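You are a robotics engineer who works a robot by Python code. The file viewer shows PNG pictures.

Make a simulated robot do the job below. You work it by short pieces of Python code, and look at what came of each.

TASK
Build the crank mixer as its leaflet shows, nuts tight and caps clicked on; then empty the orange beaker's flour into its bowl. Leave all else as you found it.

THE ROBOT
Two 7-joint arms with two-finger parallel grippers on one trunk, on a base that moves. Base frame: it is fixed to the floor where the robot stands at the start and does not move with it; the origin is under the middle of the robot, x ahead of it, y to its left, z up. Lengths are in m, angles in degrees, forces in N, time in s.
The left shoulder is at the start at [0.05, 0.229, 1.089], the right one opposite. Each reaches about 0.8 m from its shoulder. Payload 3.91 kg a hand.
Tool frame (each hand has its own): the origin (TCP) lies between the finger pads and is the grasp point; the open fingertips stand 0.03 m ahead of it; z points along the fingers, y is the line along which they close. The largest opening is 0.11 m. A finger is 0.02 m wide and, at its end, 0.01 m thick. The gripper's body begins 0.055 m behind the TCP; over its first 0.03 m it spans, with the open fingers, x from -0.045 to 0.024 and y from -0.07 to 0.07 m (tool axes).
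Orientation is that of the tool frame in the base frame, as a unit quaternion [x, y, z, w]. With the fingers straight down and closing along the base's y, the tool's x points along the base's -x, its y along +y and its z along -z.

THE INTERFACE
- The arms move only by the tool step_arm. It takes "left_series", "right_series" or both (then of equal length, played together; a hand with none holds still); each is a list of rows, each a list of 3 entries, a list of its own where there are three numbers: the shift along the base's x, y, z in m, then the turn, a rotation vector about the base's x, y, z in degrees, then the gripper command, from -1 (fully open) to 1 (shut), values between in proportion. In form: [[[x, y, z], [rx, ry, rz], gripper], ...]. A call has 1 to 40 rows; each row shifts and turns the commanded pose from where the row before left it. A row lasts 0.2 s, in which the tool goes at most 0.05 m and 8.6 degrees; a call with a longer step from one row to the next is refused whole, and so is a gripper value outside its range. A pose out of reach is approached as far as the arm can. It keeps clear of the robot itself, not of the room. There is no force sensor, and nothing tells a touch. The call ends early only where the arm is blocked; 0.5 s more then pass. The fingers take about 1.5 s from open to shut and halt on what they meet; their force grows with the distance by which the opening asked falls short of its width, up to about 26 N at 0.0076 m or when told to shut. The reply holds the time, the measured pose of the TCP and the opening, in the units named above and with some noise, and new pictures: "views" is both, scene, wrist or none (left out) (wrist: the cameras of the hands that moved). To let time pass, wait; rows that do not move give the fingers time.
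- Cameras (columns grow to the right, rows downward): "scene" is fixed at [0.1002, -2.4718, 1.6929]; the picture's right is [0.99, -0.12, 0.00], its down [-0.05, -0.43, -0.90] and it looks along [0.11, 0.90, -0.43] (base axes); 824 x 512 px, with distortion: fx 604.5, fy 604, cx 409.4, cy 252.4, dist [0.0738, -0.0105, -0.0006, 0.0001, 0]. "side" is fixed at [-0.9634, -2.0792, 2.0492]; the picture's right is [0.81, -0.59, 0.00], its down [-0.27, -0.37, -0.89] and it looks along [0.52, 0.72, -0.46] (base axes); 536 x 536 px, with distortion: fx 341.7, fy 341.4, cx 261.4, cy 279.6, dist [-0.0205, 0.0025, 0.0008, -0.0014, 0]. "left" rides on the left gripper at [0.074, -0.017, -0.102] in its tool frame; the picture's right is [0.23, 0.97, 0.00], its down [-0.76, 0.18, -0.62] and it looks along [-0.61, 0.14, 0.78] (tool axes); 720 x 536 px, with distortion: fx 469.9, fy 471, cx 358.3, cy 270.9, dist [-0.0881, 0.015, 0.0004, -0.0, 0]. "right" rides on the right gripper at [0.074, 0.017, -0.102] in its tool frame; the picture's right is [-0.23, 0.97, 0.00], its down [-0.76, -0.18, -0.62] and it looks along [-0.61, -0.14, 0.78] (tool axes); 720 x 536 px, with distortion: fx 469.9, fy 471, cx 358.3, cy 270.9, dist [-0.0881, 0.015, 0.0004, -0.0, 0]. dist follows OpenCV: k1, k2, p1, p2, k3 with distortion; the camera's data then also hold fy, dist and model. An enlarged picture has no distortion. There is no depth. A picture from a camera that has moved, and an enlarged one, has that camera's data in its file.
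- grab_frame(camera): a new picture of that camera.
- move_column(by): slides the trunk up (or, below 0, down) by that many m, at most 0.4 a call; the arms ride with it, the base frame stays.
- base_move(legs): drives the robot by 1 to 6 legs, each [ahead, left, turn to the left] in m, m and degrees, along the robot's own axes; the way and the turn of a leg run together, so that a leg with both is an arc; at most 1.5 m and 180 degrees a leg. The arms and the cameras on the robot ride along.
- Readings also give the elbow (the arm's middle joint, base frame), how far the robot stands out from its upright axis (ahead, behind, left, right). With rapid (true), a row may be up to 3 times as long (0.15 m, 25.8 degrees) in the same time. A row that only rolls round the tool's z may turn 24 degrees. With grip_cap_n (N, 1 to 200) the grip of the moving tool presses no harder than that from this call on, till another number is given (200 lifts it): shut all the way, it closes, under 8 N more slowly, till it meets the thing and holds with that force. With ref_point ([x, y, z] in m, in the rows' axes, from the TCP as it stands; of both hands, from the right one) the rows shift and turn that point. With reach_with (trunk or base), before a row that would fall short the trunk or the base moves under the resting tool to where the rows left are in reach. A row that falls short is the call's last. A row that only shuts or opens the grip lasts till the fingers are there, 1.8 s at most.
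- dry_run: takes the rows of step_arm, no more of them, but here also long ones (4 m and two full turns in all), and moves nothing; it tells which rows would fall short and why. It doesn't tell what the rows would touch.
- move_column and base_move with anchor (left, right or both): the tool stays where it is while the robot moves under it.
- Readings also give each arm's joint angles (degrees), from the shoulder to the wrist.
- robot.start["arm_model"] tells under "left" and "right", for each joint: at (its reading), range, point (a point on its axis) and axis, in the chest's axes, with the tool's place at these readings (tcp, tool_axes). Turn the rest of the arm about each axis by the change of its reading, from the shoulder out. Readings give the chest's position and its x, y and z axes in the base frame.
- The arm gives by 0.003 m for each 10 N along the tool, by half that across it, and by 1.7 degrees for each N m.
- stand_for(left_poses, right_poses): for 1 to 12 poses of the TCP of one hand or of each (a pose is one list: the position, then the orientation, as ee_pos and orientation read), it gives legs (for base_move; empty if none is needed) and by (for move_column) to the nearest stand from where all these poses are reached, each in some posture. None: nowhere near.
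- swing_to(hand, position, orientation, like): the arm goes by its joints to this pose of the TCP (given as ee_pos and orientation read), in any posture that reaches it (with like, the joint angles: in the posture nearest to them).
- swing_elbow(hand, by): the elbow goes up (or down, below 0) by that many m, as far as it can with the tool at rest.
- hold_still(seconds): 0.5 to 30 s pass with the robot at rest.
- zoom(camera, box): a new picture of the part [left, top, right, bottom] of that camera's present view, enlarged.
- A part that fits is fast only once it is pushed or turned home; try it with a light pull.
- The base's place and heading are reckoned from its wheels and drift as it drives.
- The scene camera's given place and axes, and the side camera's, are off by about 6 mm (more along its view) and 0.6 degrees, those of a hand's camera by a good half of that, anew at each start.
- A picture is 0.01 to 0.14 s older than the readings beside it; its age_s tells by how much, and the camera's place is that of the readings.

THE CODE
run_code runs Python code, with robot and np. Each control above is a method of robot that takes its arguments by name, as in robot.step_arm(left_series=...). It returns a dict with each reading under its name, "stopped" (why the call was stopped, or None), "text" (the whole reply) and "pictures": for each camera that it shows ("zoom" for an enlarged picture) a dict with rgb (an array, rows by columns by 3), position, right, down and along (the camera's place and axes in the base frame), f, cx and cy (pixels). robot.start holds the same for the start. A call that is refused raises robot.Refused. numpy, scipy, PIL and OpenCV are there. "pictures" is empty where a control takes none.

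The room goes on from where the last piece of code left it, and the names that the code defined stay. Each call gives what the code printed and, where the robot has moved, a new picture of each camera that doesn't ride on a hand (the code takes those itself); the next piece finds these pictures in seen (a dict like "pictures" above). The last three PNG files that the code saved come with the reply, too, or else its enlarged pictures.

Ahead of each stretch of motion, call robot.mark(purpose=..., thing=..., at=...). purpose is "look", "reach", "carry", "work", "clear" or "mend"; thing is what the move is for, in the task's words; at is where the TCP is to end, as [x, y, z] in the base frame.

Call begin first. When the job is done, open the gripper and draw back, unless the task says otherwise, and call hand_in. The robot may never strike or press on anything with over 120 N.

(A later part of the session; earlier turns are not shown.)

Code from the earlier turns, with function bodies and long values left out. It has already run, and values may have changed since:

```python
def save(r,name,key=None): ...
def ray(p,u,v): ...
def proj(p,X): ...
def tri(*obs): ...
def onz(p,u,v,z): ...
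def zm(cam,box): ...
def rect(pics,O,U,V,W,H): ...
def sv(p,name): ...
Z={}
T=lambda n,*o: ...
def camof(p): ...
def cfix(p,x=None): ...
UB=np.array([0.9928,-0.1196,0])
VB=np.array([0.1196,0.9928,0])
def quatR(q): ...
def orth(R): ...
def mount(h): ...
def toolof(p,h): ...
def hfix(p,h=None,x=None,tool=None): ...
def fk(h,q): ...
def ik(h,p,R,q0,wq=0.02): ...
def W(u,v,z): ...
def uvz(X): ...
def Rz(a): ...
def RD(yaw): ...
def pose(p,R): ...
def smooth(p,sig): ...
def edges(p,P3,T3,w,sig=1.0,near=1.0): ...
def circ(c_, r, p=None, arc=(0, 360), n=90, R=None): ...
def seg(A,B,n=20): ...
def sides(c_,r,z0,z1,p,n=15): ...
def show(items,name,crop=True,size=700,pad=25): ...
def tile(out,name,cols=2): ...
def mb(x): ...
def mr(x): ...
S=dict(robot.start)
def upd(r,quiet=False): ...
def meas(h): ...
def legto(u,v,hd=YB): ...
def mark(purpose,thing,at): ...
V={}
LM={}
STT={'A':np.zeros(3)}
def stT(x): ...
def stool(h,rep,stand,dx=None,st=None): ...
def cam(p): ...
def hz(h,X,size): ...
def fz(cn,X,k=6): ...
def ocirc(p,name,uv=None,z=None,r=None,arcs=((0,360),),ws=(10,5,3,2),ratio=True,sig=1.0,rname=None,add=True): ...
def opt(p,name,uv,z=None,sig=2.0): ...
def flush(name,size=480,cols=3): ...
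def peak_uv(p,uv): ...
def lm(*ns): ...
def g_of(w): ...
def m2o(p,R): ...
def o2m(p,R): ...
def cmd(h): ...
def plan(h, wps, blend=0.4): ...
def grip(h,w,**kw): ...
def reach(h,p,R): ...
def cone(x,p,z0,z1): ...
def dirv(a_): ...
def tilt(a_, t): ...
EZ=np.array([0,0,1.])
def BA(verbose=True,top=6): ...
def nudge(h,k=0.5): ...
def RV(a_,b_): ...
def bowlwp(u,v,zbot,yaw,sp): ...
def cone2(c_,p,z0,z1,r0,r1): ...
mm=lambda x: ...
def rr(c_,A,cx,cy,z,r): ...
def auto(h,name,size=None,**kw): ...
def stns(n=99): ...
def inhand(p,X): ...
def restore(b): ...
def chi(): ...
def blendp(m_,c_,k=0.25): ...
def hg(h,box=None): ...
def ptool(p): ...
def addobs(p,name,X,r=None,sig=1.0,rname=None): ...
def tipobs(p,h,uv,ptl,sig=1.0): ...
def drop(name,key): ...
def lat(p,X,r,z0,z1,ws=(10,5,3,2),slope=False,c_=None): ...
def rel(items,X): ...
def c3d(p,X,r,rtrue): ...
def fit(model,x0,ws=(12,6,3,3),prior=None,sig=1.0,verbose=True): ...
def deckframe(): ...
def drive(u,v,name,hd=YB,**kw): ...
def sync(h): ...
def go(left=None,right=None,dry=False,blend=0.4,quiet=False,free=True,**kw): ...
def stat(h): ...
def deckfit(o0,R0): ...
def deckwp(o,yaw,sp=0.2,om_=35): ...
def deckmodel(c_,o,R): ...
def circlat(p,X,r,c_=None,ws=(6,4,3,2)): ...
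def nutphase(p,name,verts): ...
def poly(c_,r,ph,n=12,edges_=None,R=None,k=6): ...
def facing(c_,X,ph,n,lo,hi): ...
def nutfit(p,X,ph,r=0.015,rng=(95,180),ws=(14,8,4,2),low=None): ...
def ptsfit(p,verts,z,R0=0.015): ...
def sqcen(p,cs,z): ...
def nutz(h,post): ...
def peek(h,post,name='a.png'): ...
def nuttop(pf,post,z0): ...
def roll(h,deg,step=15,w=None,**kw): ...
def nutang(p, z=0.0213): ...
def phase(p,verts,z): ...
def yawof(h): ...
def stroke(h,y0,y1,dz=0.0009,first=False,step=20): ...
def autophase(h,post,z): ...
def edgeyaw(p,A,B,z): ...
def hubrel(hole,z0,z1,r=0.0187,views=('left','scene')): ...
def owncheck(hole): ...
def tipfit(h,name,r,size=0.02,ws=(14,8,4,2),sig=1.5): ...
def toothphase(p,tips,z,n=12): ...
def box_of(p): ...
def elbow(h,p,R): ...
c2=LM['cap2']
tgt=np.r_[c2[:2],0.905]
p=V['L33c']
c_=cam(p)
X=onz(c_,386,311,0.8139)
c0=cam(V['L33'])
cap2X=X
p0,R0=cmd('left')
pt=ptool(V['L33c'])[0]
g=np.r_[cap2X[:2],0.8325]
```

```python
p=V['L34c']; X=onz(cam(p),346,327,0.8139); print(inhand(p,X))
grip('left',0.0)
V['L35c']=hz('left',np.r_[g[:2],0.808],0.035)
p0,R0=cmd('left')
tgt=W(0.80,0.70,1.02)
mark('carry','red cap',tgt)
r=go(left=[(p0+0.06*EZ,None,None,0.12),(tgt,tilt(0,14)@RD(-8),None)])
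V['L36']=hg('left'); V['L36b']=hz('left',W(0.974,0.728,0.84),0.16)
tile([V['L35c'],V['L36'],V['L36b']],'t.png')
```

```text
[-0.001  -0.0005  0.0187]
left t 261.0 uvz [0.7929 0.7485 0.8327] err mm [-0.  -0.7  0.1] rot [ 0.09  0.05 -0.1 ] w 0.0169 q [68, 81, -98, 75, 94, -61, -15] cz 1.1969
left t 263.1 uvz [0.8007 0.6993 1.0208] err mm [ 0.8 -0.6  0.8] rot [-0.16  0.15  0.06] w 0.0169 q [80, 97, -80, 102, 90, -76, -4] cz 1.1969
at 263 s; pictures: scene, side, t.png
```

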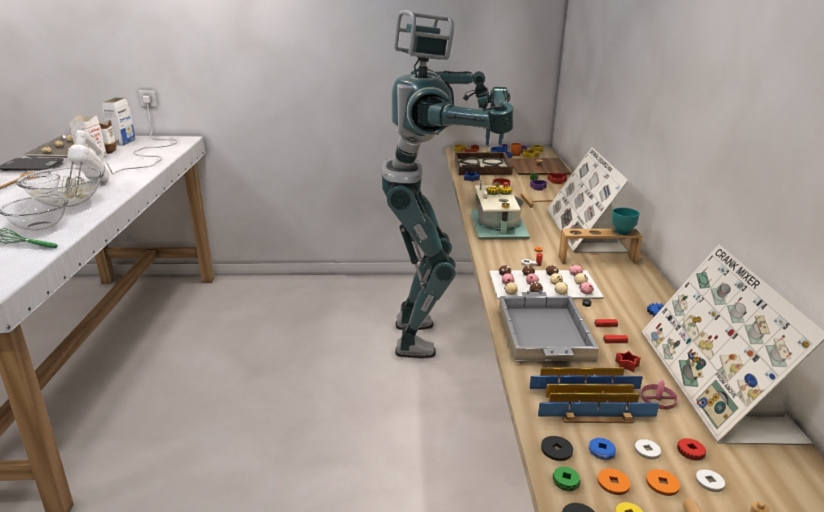

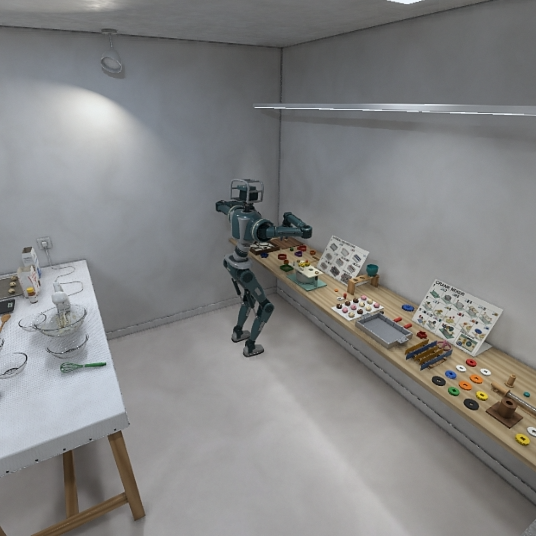

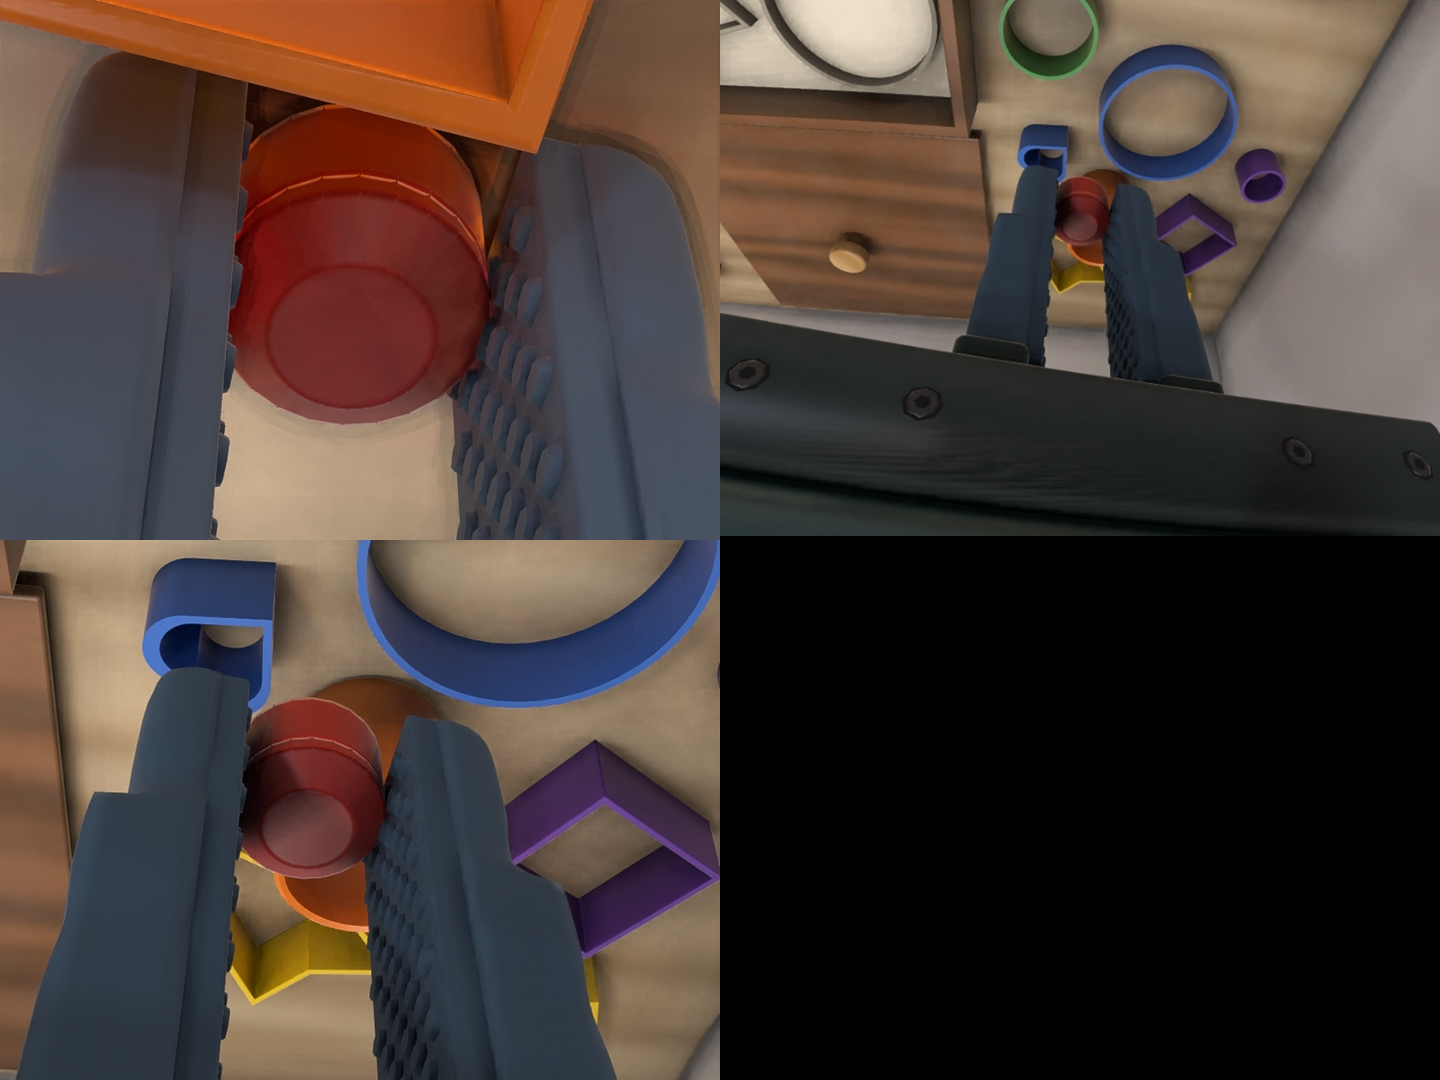

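```python
vr=uvz(o2m(np.r_[S['robot x, y, heading'][:2],0],np.eye(3))[0]); print(vr)
vB=-0.32
tgt=W(0.7245,-0.2272+(vr[1]-vB),1.02)
mark('carry','red cap',np.r_[LM['tA'][:2],1.02])
r=go(left=[(tgt,RD(-90),None)])
r=drive(vr[0],vB,'D')
V['L37']=hg('left'); V['R37']=hg('right')
V['L37c']=hz('left',LM['tA']+0.012*EZ,0.07)
V['R37c']=hz('right',LM['tA']+0.012*EZ,0.08)
tile([V['L37'],V['R37'],V['L37c'],V['R37c']],'t.png')
```

```text
[0.4263 0.1626 0.    ]
left t 266.2 uvz [0.724  0.256  1.0193] err mm [-0.5  0.6 -0.7] rot [0.12 0.03 0.14] w 0.0169 q [87, 34, -85, 132, 90, -94, 7] cz 1.1989
left t 270.7 uvz [ 0.7231 -0.227   1.0197] err mm [0. 0. 0.] rot [0. 0. 0.] w 0.0169 q [87, 34, -85, 132, 90, -94, 7] cz 1.1992
right t 270.7 uvz [ 0.7598 -0.3949  1.0546] err mm [0. 0. 0.] rot [0. 0. 0.] w 0.0443 q [91, 40, -82, 127, 97, -84, -8] cz 1.1992
[0.3855, -0.3669, -6.7]
at 271 s; pictures: scene, side, t.png
```

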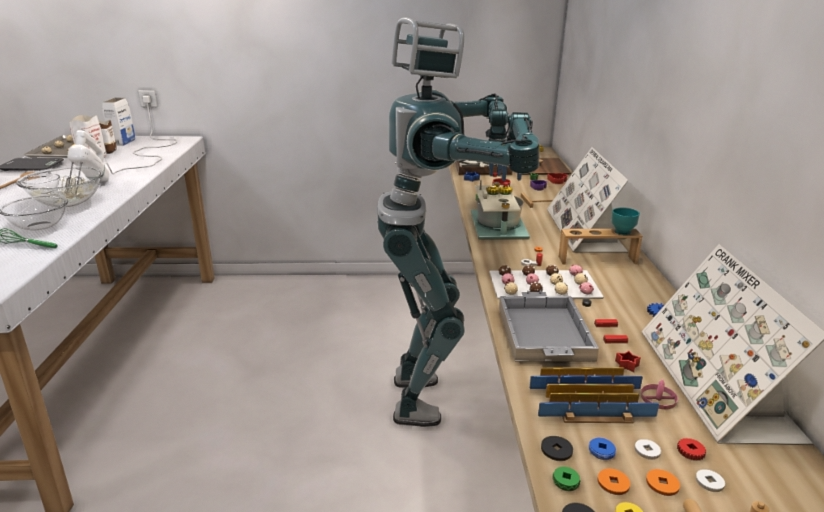

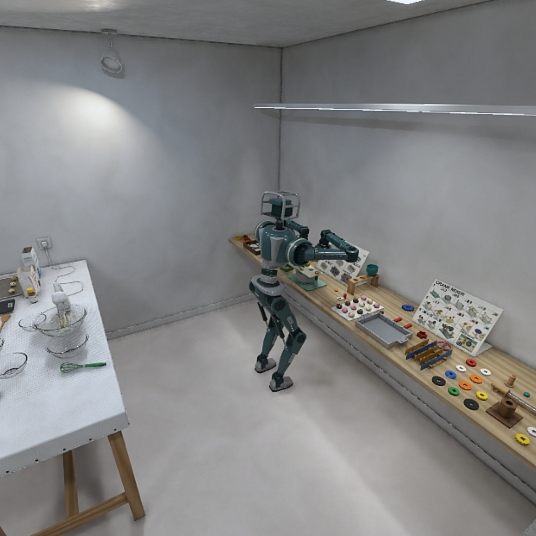

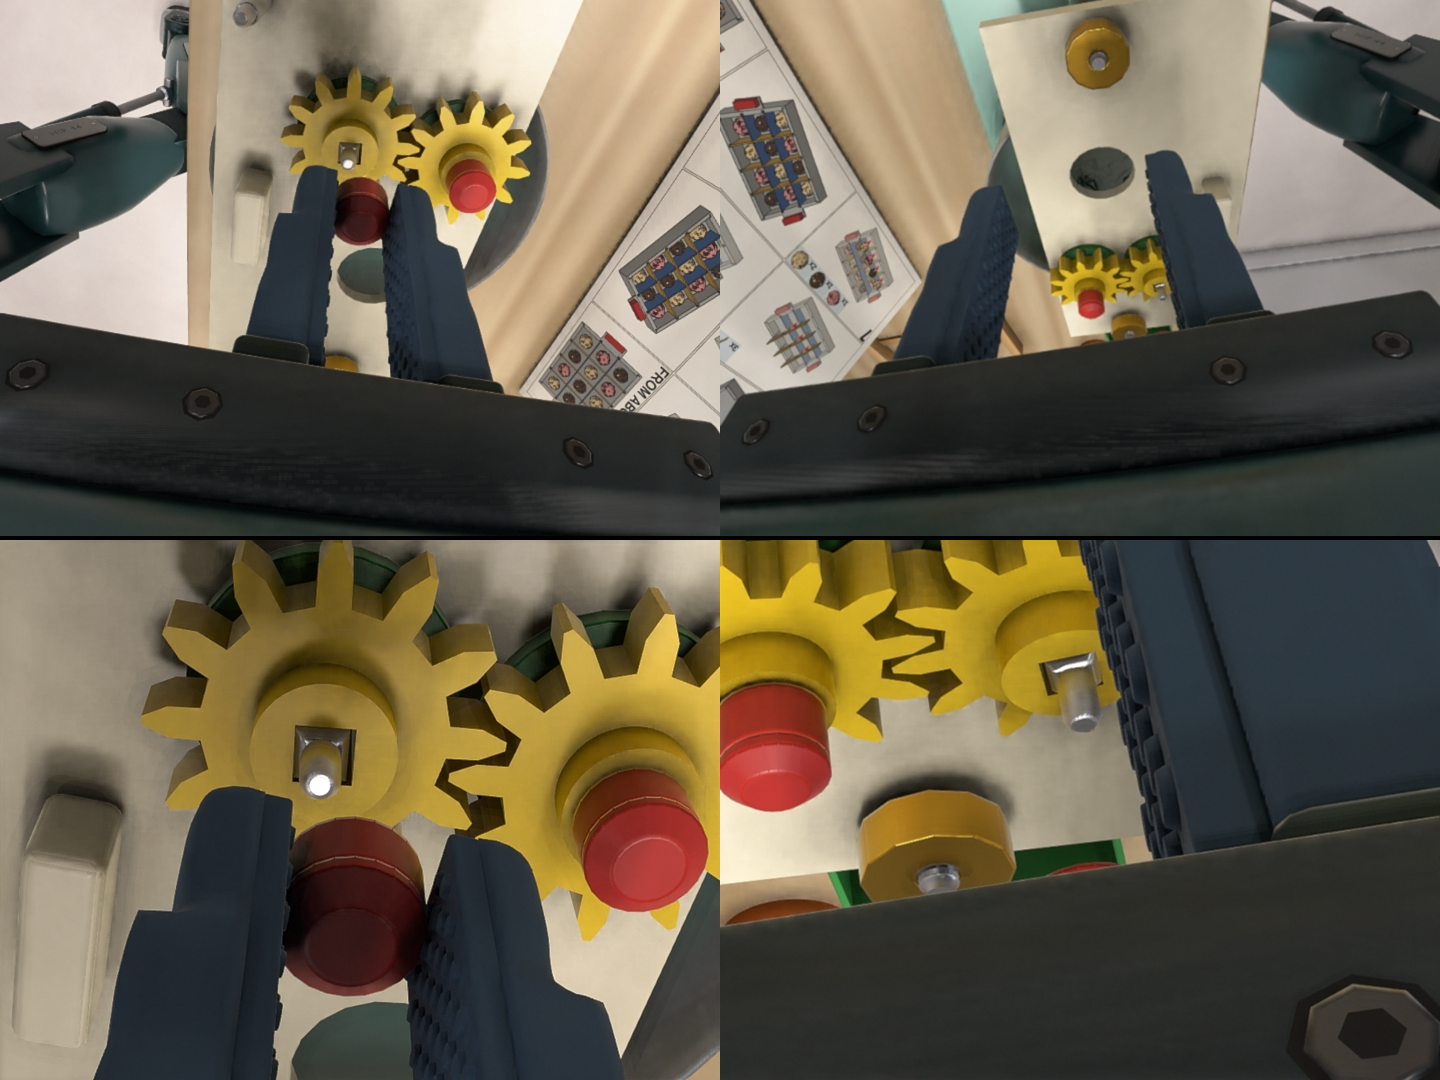

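```python
opt(V['L37c'],'tA',(319,245),sig=1.5); opt(V['R37c'],'tA',(364,183)); opt(V['R37c'],'postL',(218,343),sig=3)
BA(1)
V['R37p']=hz('right',LM['postR'],0.05); V['R37h']=hz('right',LM['mhop'],0.06); V['L37p']=hz('left',LM['pin'],0.04)
ocirc(V['R37h'],'mhop',ws=(14,8,4,2),add=False)
flush('f.png')
tile([V['R37p'],V['L37p']],'t.png')
print(STT['D'])
```

```text
worst [(2.5, (('right', 132), 'postL')), (1.1, ('stn', ('right', 132))), (1.1, (('side', 0), 'postR')), (1.1, ('stn', ('right', 2))), (1.1, ('stn', ('right', 107))), (1.0, ('stn', ('right', 113)))]
Traceback (most recent call last):
  File "code127", line 5, in <module>
    ocirc(V['R37h'],'mhop',ws=(14,8,4,2),add=False)
    ~~~~~^^^^^^^^^^^^^^^^^^^^^^^^^^^^^^^^^^^^^^^^^^
  File "code15", line 33, in ocirc
    c_=cam(p); z=LM[name][2] if z is None else z; r=LR[rname or name] if r is None else r
                                                    ~~^^^^^^^^^^^^^^^
KeyError: 'mhop'
at 271 s; pictures: 930_zoom.png, 932_zoom.png, 934_zoom.png
```

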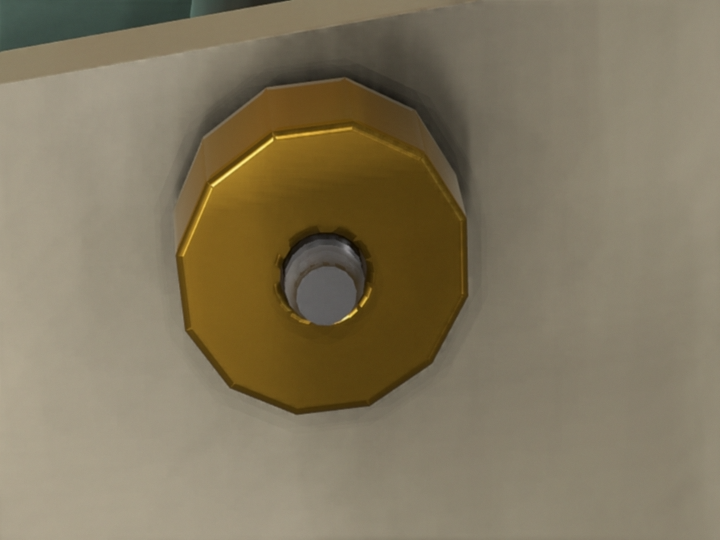

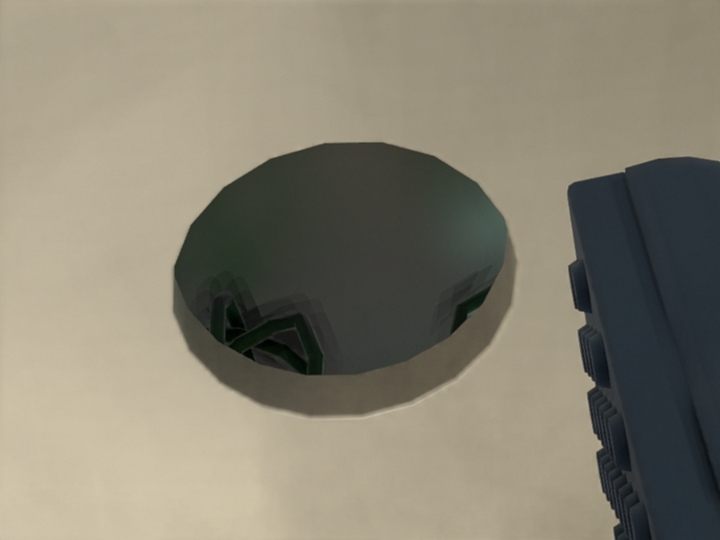

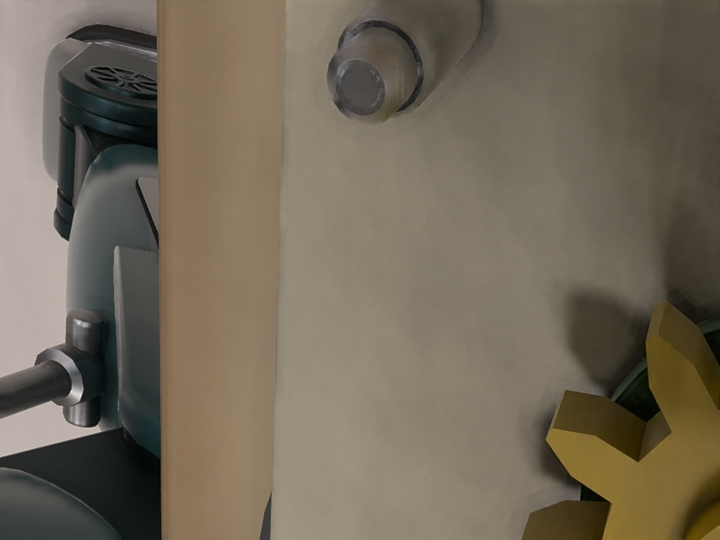

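```python
opt(V['R37p'],'postR',(326,296),sig=2); opt(V['L37p'],'pin',(359,88),sig=3)
drop('postL',('right',V['R37c']['n'])); 
ocirc(V['R37h'],'mhop',uv=(346,280),r=0.0194,ws=(10,5,3,2),ratio=False)
flush('f.png')
BA(1); print(STT['D']); lm('tA','pin','postR','mhop')
a=V['L37c']; pt,Rt=ptool(a)
# in-hand cap top from the gripped picture
q=V['L35c']; Xc=onz(cam(q),352,335,0.8139); ih=inhand(q,Xc); print('ih',ih)
C2=onz(cam(a),351,406,pt[2]-ih[2]); T2=onz(cam(a),319,245,LM['tA'][2]); print((uvz(C2)-uvz(T2))*1000, inhand(a,C2), uvz(pt), uvz(T2))
```

```text
mhop uvz [ 0.7566 -0.3065  0.9199] r 0.01940 med 0.46 n 90
worst [(1.2, ('stn', ('right', 107))), (1.1, ('stn', ('right', 2))), (1.1, ('stn', ('right', 34))), (1.1, ('stn', ('right', 132))), (1.0, ('stn', ('right', 113))), (1.0, (('side', 0), 'postR'))]
[0.0042 0.0018 0.002 ]
tA [ 0.7244 -0.2274  0.958 ] sd [0.29 0.32 0.33] 
pin [ 0.6811 -0.1855  0.96  ] sd [0.34 0.35 0.37] 
postR [ 0.7497 -0.3849  0.9379] sd [0.3  0.37 0.33] 
mhop [ 0.7543 -0.3074  0.9196] sd [0.28 0.32 0.3 ] 
ih [-0.0009  0.      0.0187]
[ 4.0288  2.1966 43.4613] [-0.0009  0.      0.0187] [ 0.7283 -0.2243  1.0201] [ 0.7243 -0.2274  0.958 ]
at 271 s; pictures: f.png
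```

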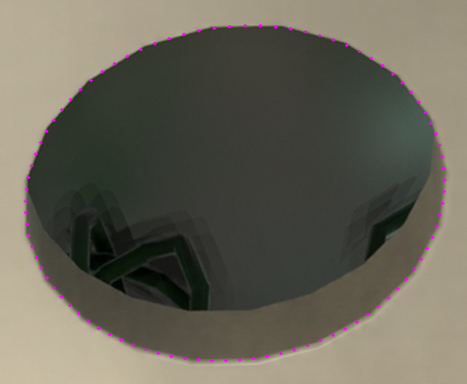

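```python
p0,R0=cmd('left'); print(uvz(p0))
p1=p0-0.0040*UB-0.0022*VB-0.0065*EZ
mark('carry','red cap',p1)
r=go(left=[(p1,RD(-90),None,0.04)])
V['L38c']=hz('left',LM['tA']+0.012*EZ,0.05)
sv(V['L38c'],'t.png')
```

```text
[ 0.7273 -0.2241  1.0197]
left t 271.8 uvz [ 0.7248 -0.2263  1.0136] err mm [ 1.5 -0.1  0.4] rot [ 0.05  0.04 -0.24] w 0.0169 q [86, 34, -86, 132, 89, -94, 8] cz 1.1996
at 272 s; pictures: scene, side, t.png
```

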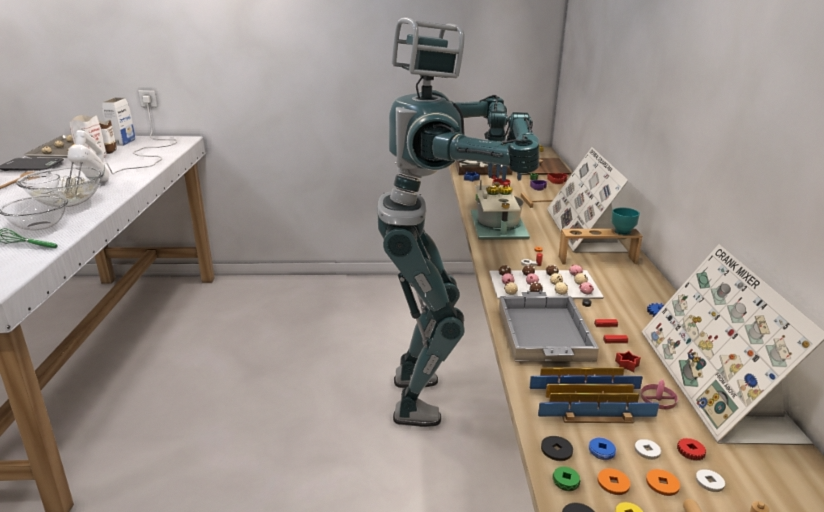

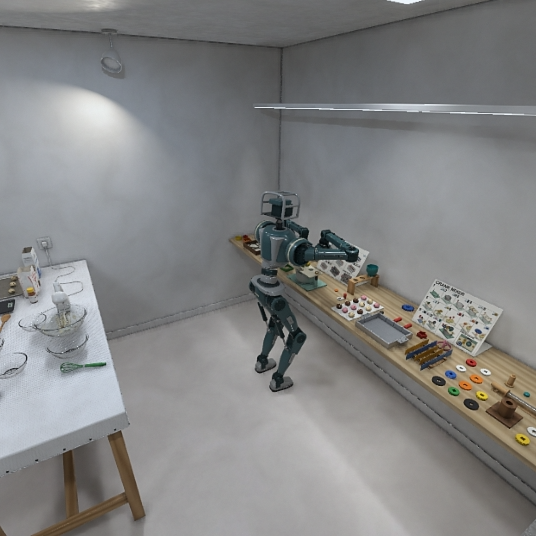

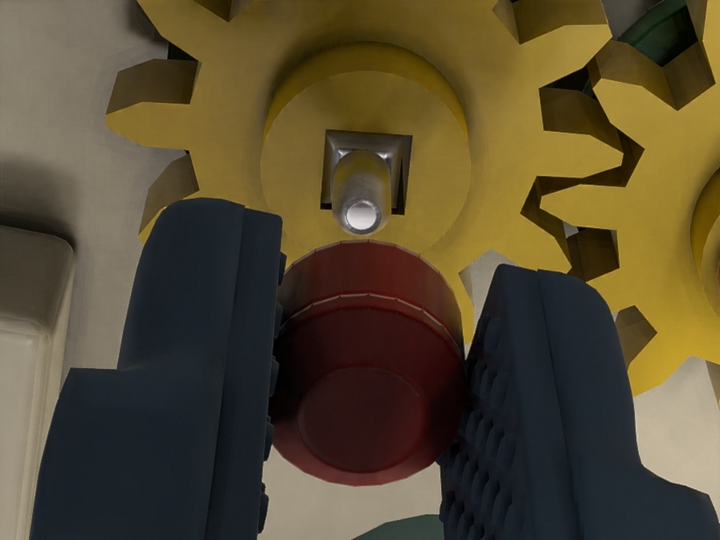

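```python
a=V['L38c']; pt,Rt=ptool(a)
C2=onz(cam(a),362,419,pt[2]-ih[2]); T2=onz(cam(a),361,216,LM['tA'][2]); d=C2-T2; print((uvz(C2)-uvz(T2))*1000, inhand(a,C2), uvz(pt), uvz(T2))
assert np.linalg.norm(d[:2])<0.002
p0,R0=cmd('left'); p1=p0-np.r_[d[:2],0]
dz=C2[2]-0.9632   # travel until seated
print(dz)
mark('work','red cap',p1-(dz+0.0065)*EZ)
r=go(left=[(p1-(dz-0.014)*EZ,None,None,0.05),(p1-(dz-0.002)*EZ,None,None,0.02),(p1-(dz+0.0065)*EZ,None,None,0.012)],blend=0.3,free=False)
V['L39c']=hz('left',LM['tA']-0.004*EZ+0.012*UB,0.06)
V['R39c']=hz('right',LM['tA']-0.004*EZ+0.012*UB,0.07)
tile([V['L39c'],V['R39c']],'t.png')
```

```text
[ 0.0095  0.0358 36.7918] [-0.0011  0.      0.0187] [ 0.7243 -0.2263  1.0135] [ 0.7243 -0.2274  0.958 ]
0.03154242109398475
left t 273.9 uvz [ 0.7235 -0.2262  0.9822] err mm [-0.5  0.1  6.9] rot [-0.01 -0.25 -0.21] w 0.0169 q [83, 34, -90, 132, 83, -92, 7] cz 1.199
at 274 s; pictures: scene, side, t.png
```

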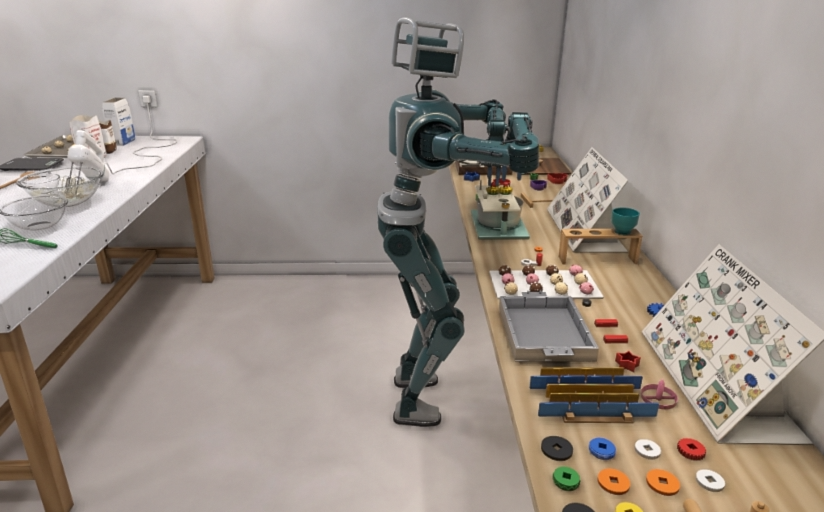

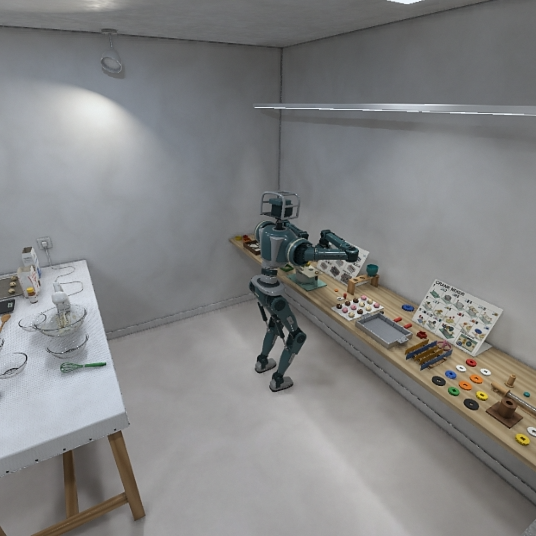

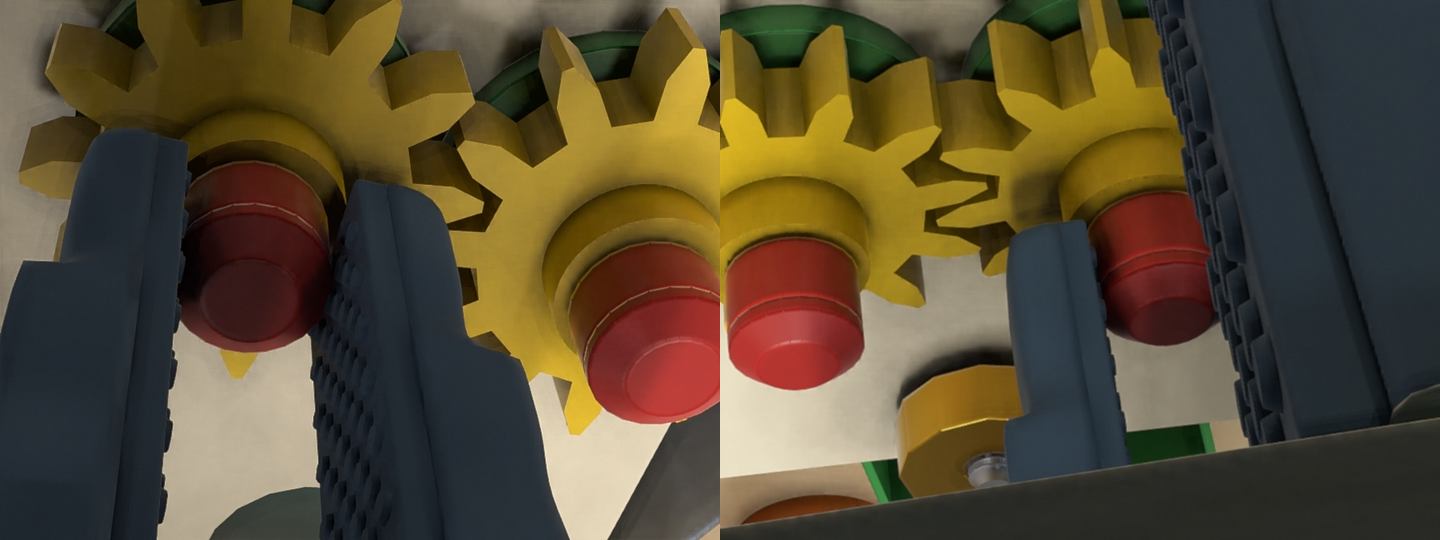

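```python
a,b=V['L39c'],V['R39c']
print([ (uvz(x[0]),x[1]) for x in (tri((cam(a),249,301),(cam(b),447,321)),tri((cam(a),680,376),(cam(b),77,366)))])
p0,R0=cmd('left')
mark('work','red cap',p0+0.0105*EZ)
r=go(left=[(p0+0.0103*EZ,None,None,0.03)],free=False)
V['L40c']=hz('left',LM['tA']-0.004*EZ+0.012*UB,0.06)
V['R40c']=hz('right',LM['tA']-0.004*EZ+0.012*UB,0.07)
tile([V['L40c'],V['R40c']],'t.png')
```

```text
[(array([ 0.725 , -0.2276,  0.963 ]), [0.0014, 0.0014]), (array([ 0.7738, -0.2269,  0.9628]), [0.0006, 0.0006])]
left t 274.9 uvz [ 0.7243 -0.2257  0.9843] err mm [ 0.3  0.7 -1.4] rot [-0.01  0.   -0.12] w 0.0169 q [83, 34, -89, 132, 84, -92, 7] cz 1.1996
at 275 s; pictures: scene, side, t.png
```

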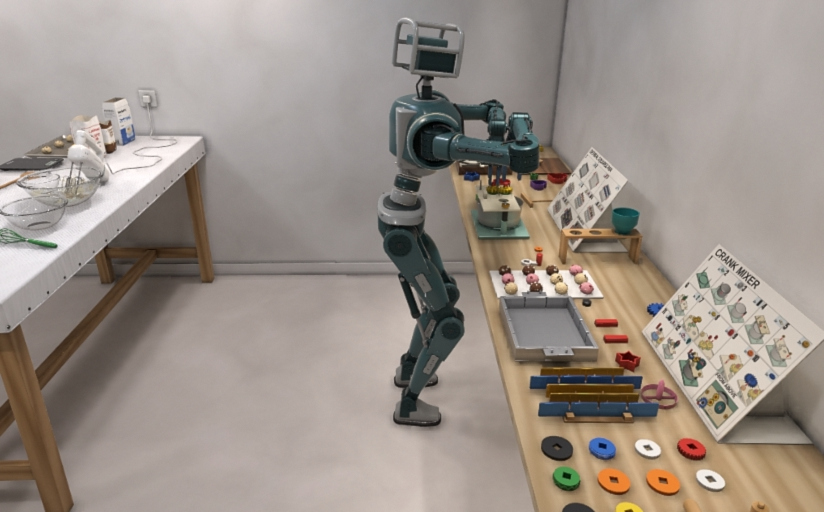

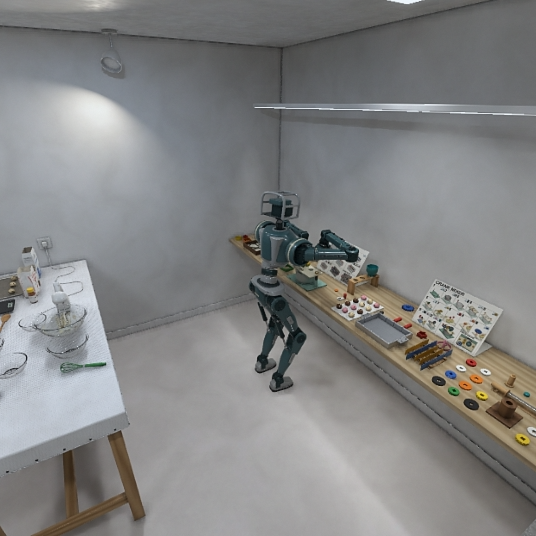

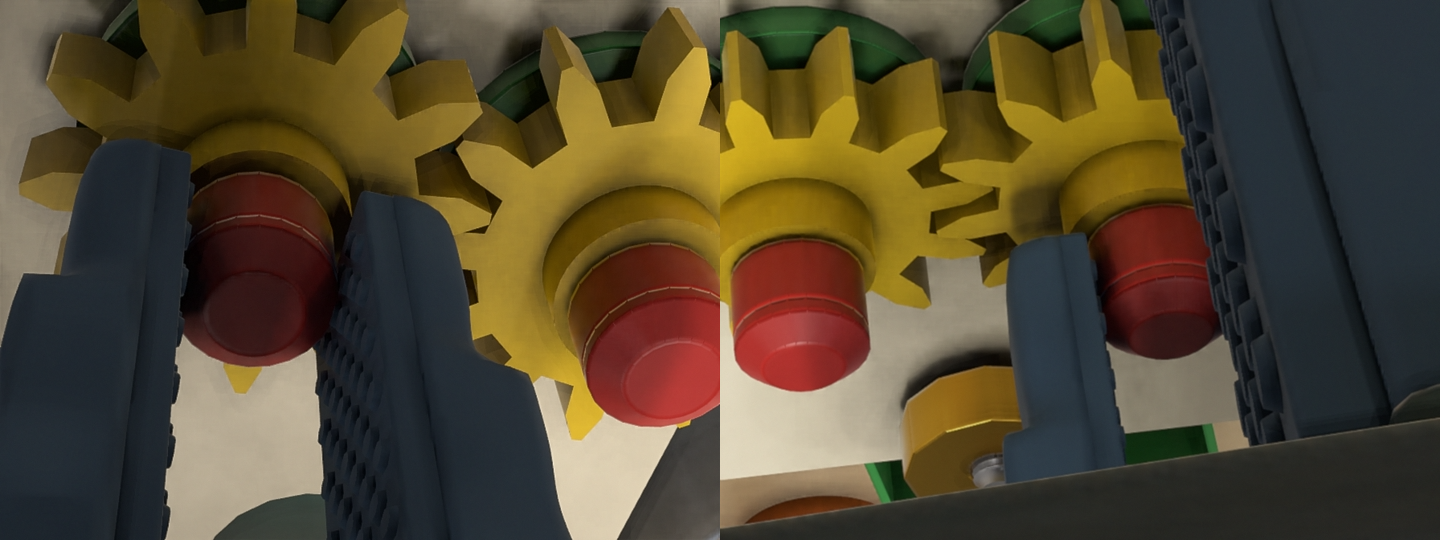

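```python
a=fz('scene',W(1.02,-0.58,0.88),5); Z['rack']=a
b=fz('scene',W(1.05,-0.93,0.82),6); Z['blue']=b
tile([a,b],'t.png')
lm('washer')
```

```text
washer [ 0.8587 -0.4979  0.8076] sd [0.35 0.42 0.62] r 0.01391
at 275 s; pictures: t.png
```

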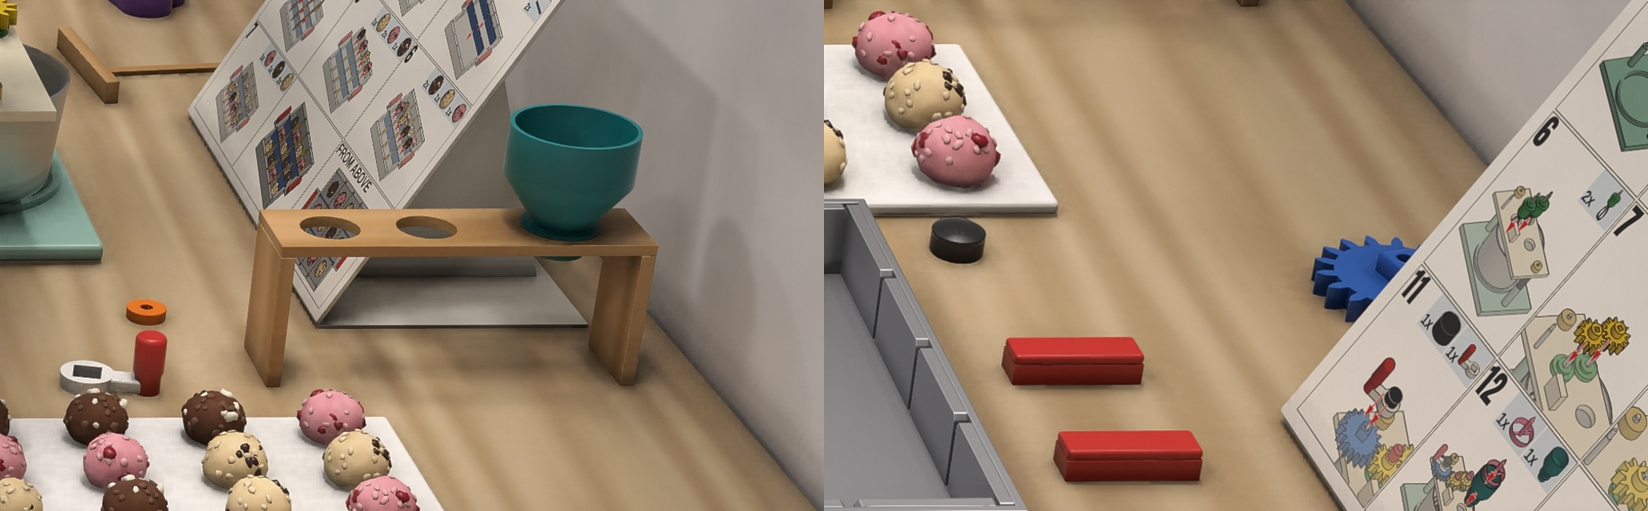

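```python
c_=cam(Z['rack'])
for nm,(u,v,z) in dict(foot_near=(266,386,0.8),foot_far=(246,348,0.8),top_far=(260,209,0.903),top_near=(279,247,0.903),r_near=(657,246,0.903),r_far=(627,209,0.903),base_corner=(102,259,0.8)).items(): print(nm,uvz(onz(c_,u,v,z)))
c_=cam(Z['blue'])
print('bcap',uvz(onz(c_,134,231,0.813)),'blue left',uvz(onz(c_,488,264,0.812)),uvz(onz(c_,548,236,0.812)),uvz(onz(c_,524,308,0.812)))
print('leaflet corner',uvz(onz(c_,458,412,0.806)))
```

```text
foot_near [ 0.919 -0.61   0.8  ]
foot_far [ 0.9191 -0.5498  0.8   ]
top_far [ 0.9187 -0.546   0.903 ]
top_near [ 0.9163 -0.6113  0.903 ]
r_near [ 1.1674 -0.6098  0.903 ]
r_far [ 1.1691 -0.5461  0.903 ]
base_corner [ 0.8471 -0.3951  0.8   ]
bcap [ 0.9236 -0.8879  0.813 ] blue left [ 1.087  -0.9187  0.812 ] [ 1.1262 -0.8913  0.812 ] [ 1.0893 -0.9602  0.812 ]
leaflet corner [ 1.0305 -1.0421  0.806 ]
at 275 s; pictures: none, as the robot has not moved
```

```python
p0,R0=cmd('left')
mark('work','red cap',p0-0.0035*EZ)
r=go(left=[(p0-0.0037*EZ,None,None,0.03)],free=False,quiet=True)
parkL=W(0.735,-0.03,1.05)
mark('clear','red cap',parkL)
grip('left',0.032)
wa=LM['washer']; tgt=np.r_[wa[:2],0.862]
mark('reach','orange washer',tgt)
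r=go(left=[(p0+0.04*EZ,None,None,0.12),(parkL,tilt(-108,14)@RD(-108),0.09)],
     right=[(W(0.85,-0.49,0.97),RD(97),0.046),(tgt,RD(97),None,0.12)])
V['L41']=hg('left'); V['R41']=hg('right'); V['R41w']=hz('right',wa,0.05); V['L41z']=hz('left',W(0.72,-0.21,0.945),0.11)
tile([V['L41'],V['R41'],V['L41z'],V['R41w']],'t.png')
```

```text
left t 276.3 uvz [ 0.7236 -0.2255  0.982 ] err mm [-0.5  0.8  0. ] rot [-0.02 -0.12 -0.18] w 0.0319 q [83, 34, -89, 132, 83, -92, 7] cz 1.1997
left t 279.0 uvz [ 0.7351 -0.0286  1.0499] err mm [ 0.2  1.4 -0.1] rot [-0.1  -0.23 -0.03] w 0.0899 q [81, 84, -73, 131, 107, -90, -60] cz 1.1991
right t 279.0 uvz [ 0.8583 -0.498   0.8635] err mm [-0.4 -0.1  1.5] rot [0.05 0.21 0.05] w 0.0451 q [74, 44, -97, 104, 75, -75, -35] cz 1.1991
at 279 s; pictures: scene, side, t.png
```

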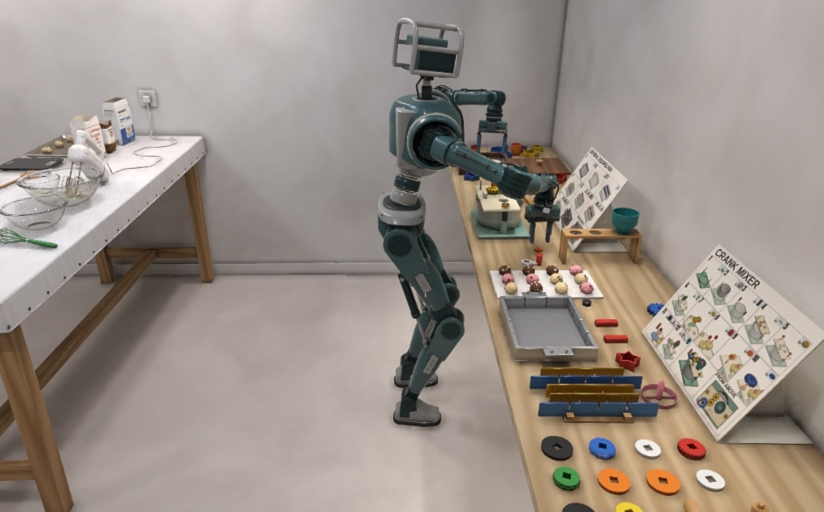

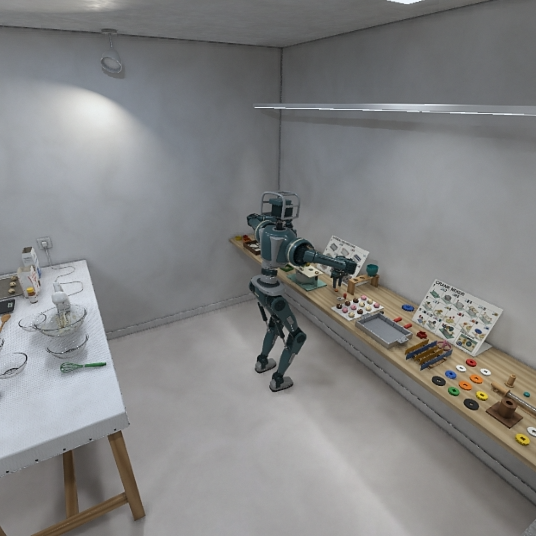

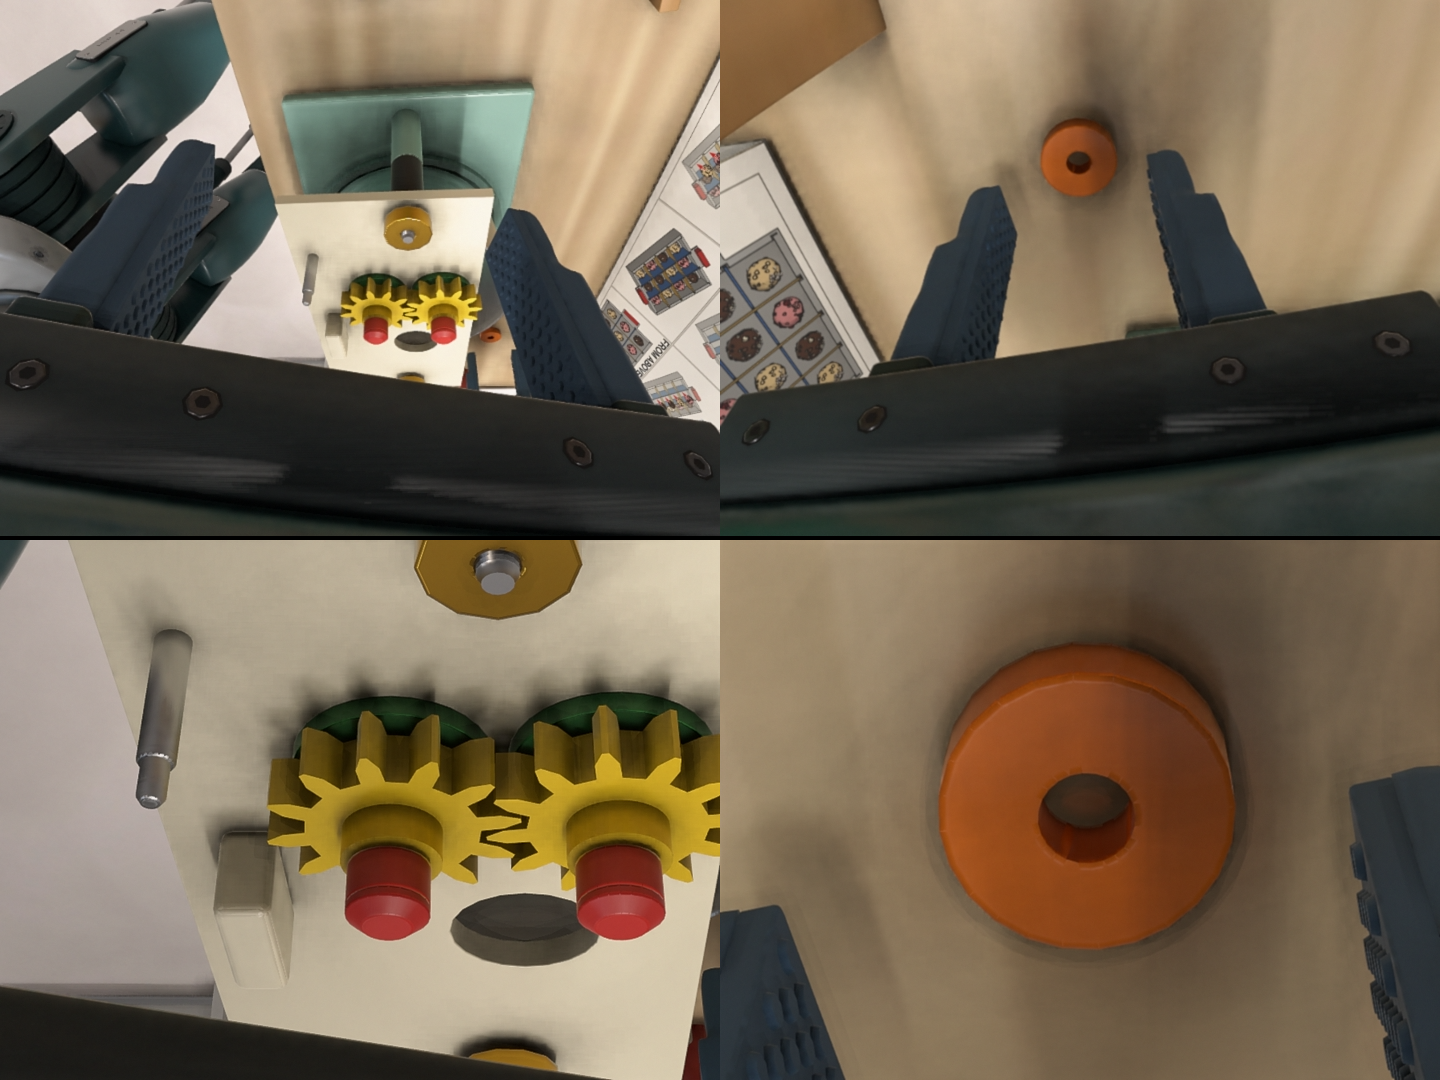

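```python
p=V['R41w']; X=onz(cam(p),366,278,0.8078); ihw=inhand(p,X); print(uvz(X),ihw)
opt(p,'washer',(366,278),sig=1.5); opt(V['L41z'],'pin',(150,261)); opt(V['L41z'],'postL',(497,43)); BA(1); print(STT['D'])
X=onz(cam(p),366,278,0.8078); ihw=inhand(p,X); print(uvz(X),ihw, uvz(ptool(p)[0]))
p0,R0=cmd('right'); print(uvz(p0))
g=np.r_[(p0+R0@np.r_[ihw[:2],0])[:2],0.8316]
mark('reach','orange washer',g)
r=go(right=[(g,None,0.038,0.06)])
grip('right',0.0)
V['R42w']=hz('right',np.r_[g[:2],0.806],0.04); sv(V['R42w'],'t.png')
```

```text
[ 0.8584 -0.4979  0.8078] [-0.     -0.0001  0.0552]
worst [(1.2, ('stn', ('right', 107))), (1.1, ('stn', ('right', 132))), (1.1, ('stn', ('right', 34))), (1.1, ('stn', ('right', 2))), (1.0, ('stn', ('right', 113))), (1.0, (('side', 0), 'postR'))]
[0.0039 0.0011 0.0028]
[ 0.8587 -0.498   0.8078] [-0.     -0.0001  0.0552] [ 0.8588 -0.498   0.863 ]
[ 0.8587 -0.498   0.8628]
right t 280.7 uvz [ 0.8591 -0.4978  0.8298] err mm [ 0.3  0.2 -1.8] rot [-0.02  0.16 -0.03] w 0.0375 q [71, 43, -98, 101, 72, -72, -35] cz 1.1991
right t 281.3 uvz [ 0.8592 -0.4979  0.8298] err mm [ 0.3  0.1 -1.2] rot [-0.01  0.11 -0.03] w 0.0268 q [71, 43, -98, 101, 72, -72, -35] cz 1.1991
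at 281 s; pictures: scene, side, t.png
```

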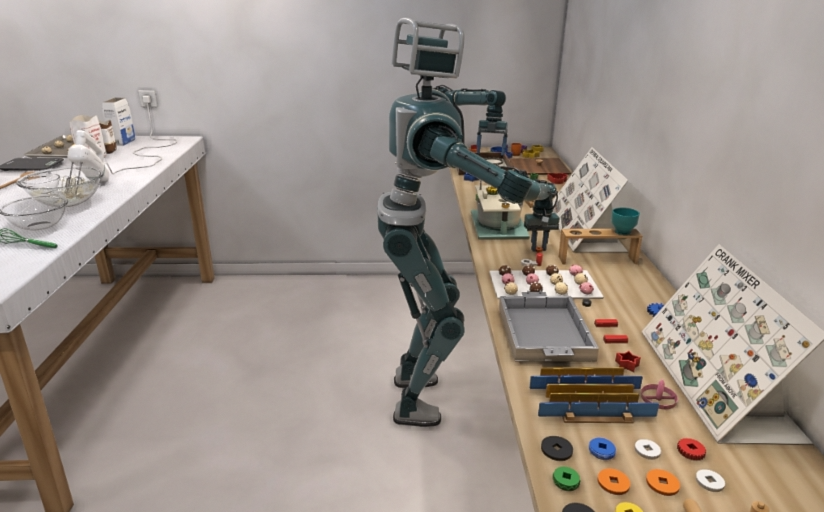

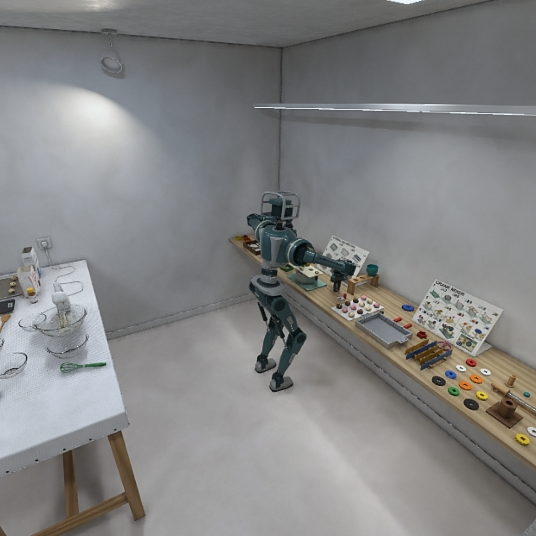

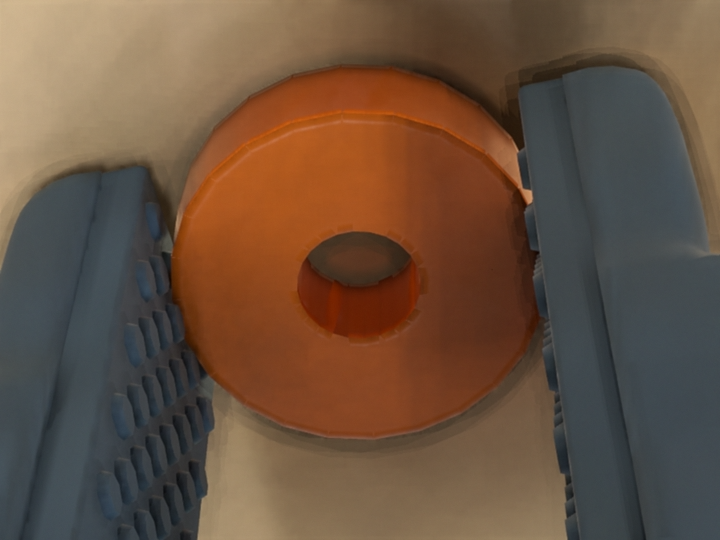

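```python
q=V['R42w']; Xw=onz(cam(q),358,284,0.8078); ihw=inhand(q,Xw); print(ihw)
p0,R0=cmd('right'); R1=RD(100)
tgt=np.r_[(LM['pin']-R1@np.r_[ihw[:2],0])[:2],1.003]
mark('carry','orange washer',tgt)
r=go(right=[(p0+0.10*EZ,None,None,0.15),(W(0.83,-0.45,1.015),None,None),(W(0.70,-0.22,1.025),R1,None),(tgt,R1,None,0.10)])
V['R43w']=hz('right',LM['pin']+0.0*EZ,0.08); V['L43w']=hz('left',LM['pin']+0.008*EZ,0.06); V['R43']=hg('right')
tile([V['R43w'],V['L43w'],V['R43']],'t.png')
```

```text
[ 0.0003 -0.0001  0.0229]
right t 285.0 uvz [ 0.6795 -0.1859  1.0036] err mm [-1.5 -0.7  0.6] rot [-0.03 -0.19 -0.16] w 0.0268 q [90, -10, -91, 104, 89, -90, 14] cz 1.1977
at 285 s; pictures: scene, side, t.png
```

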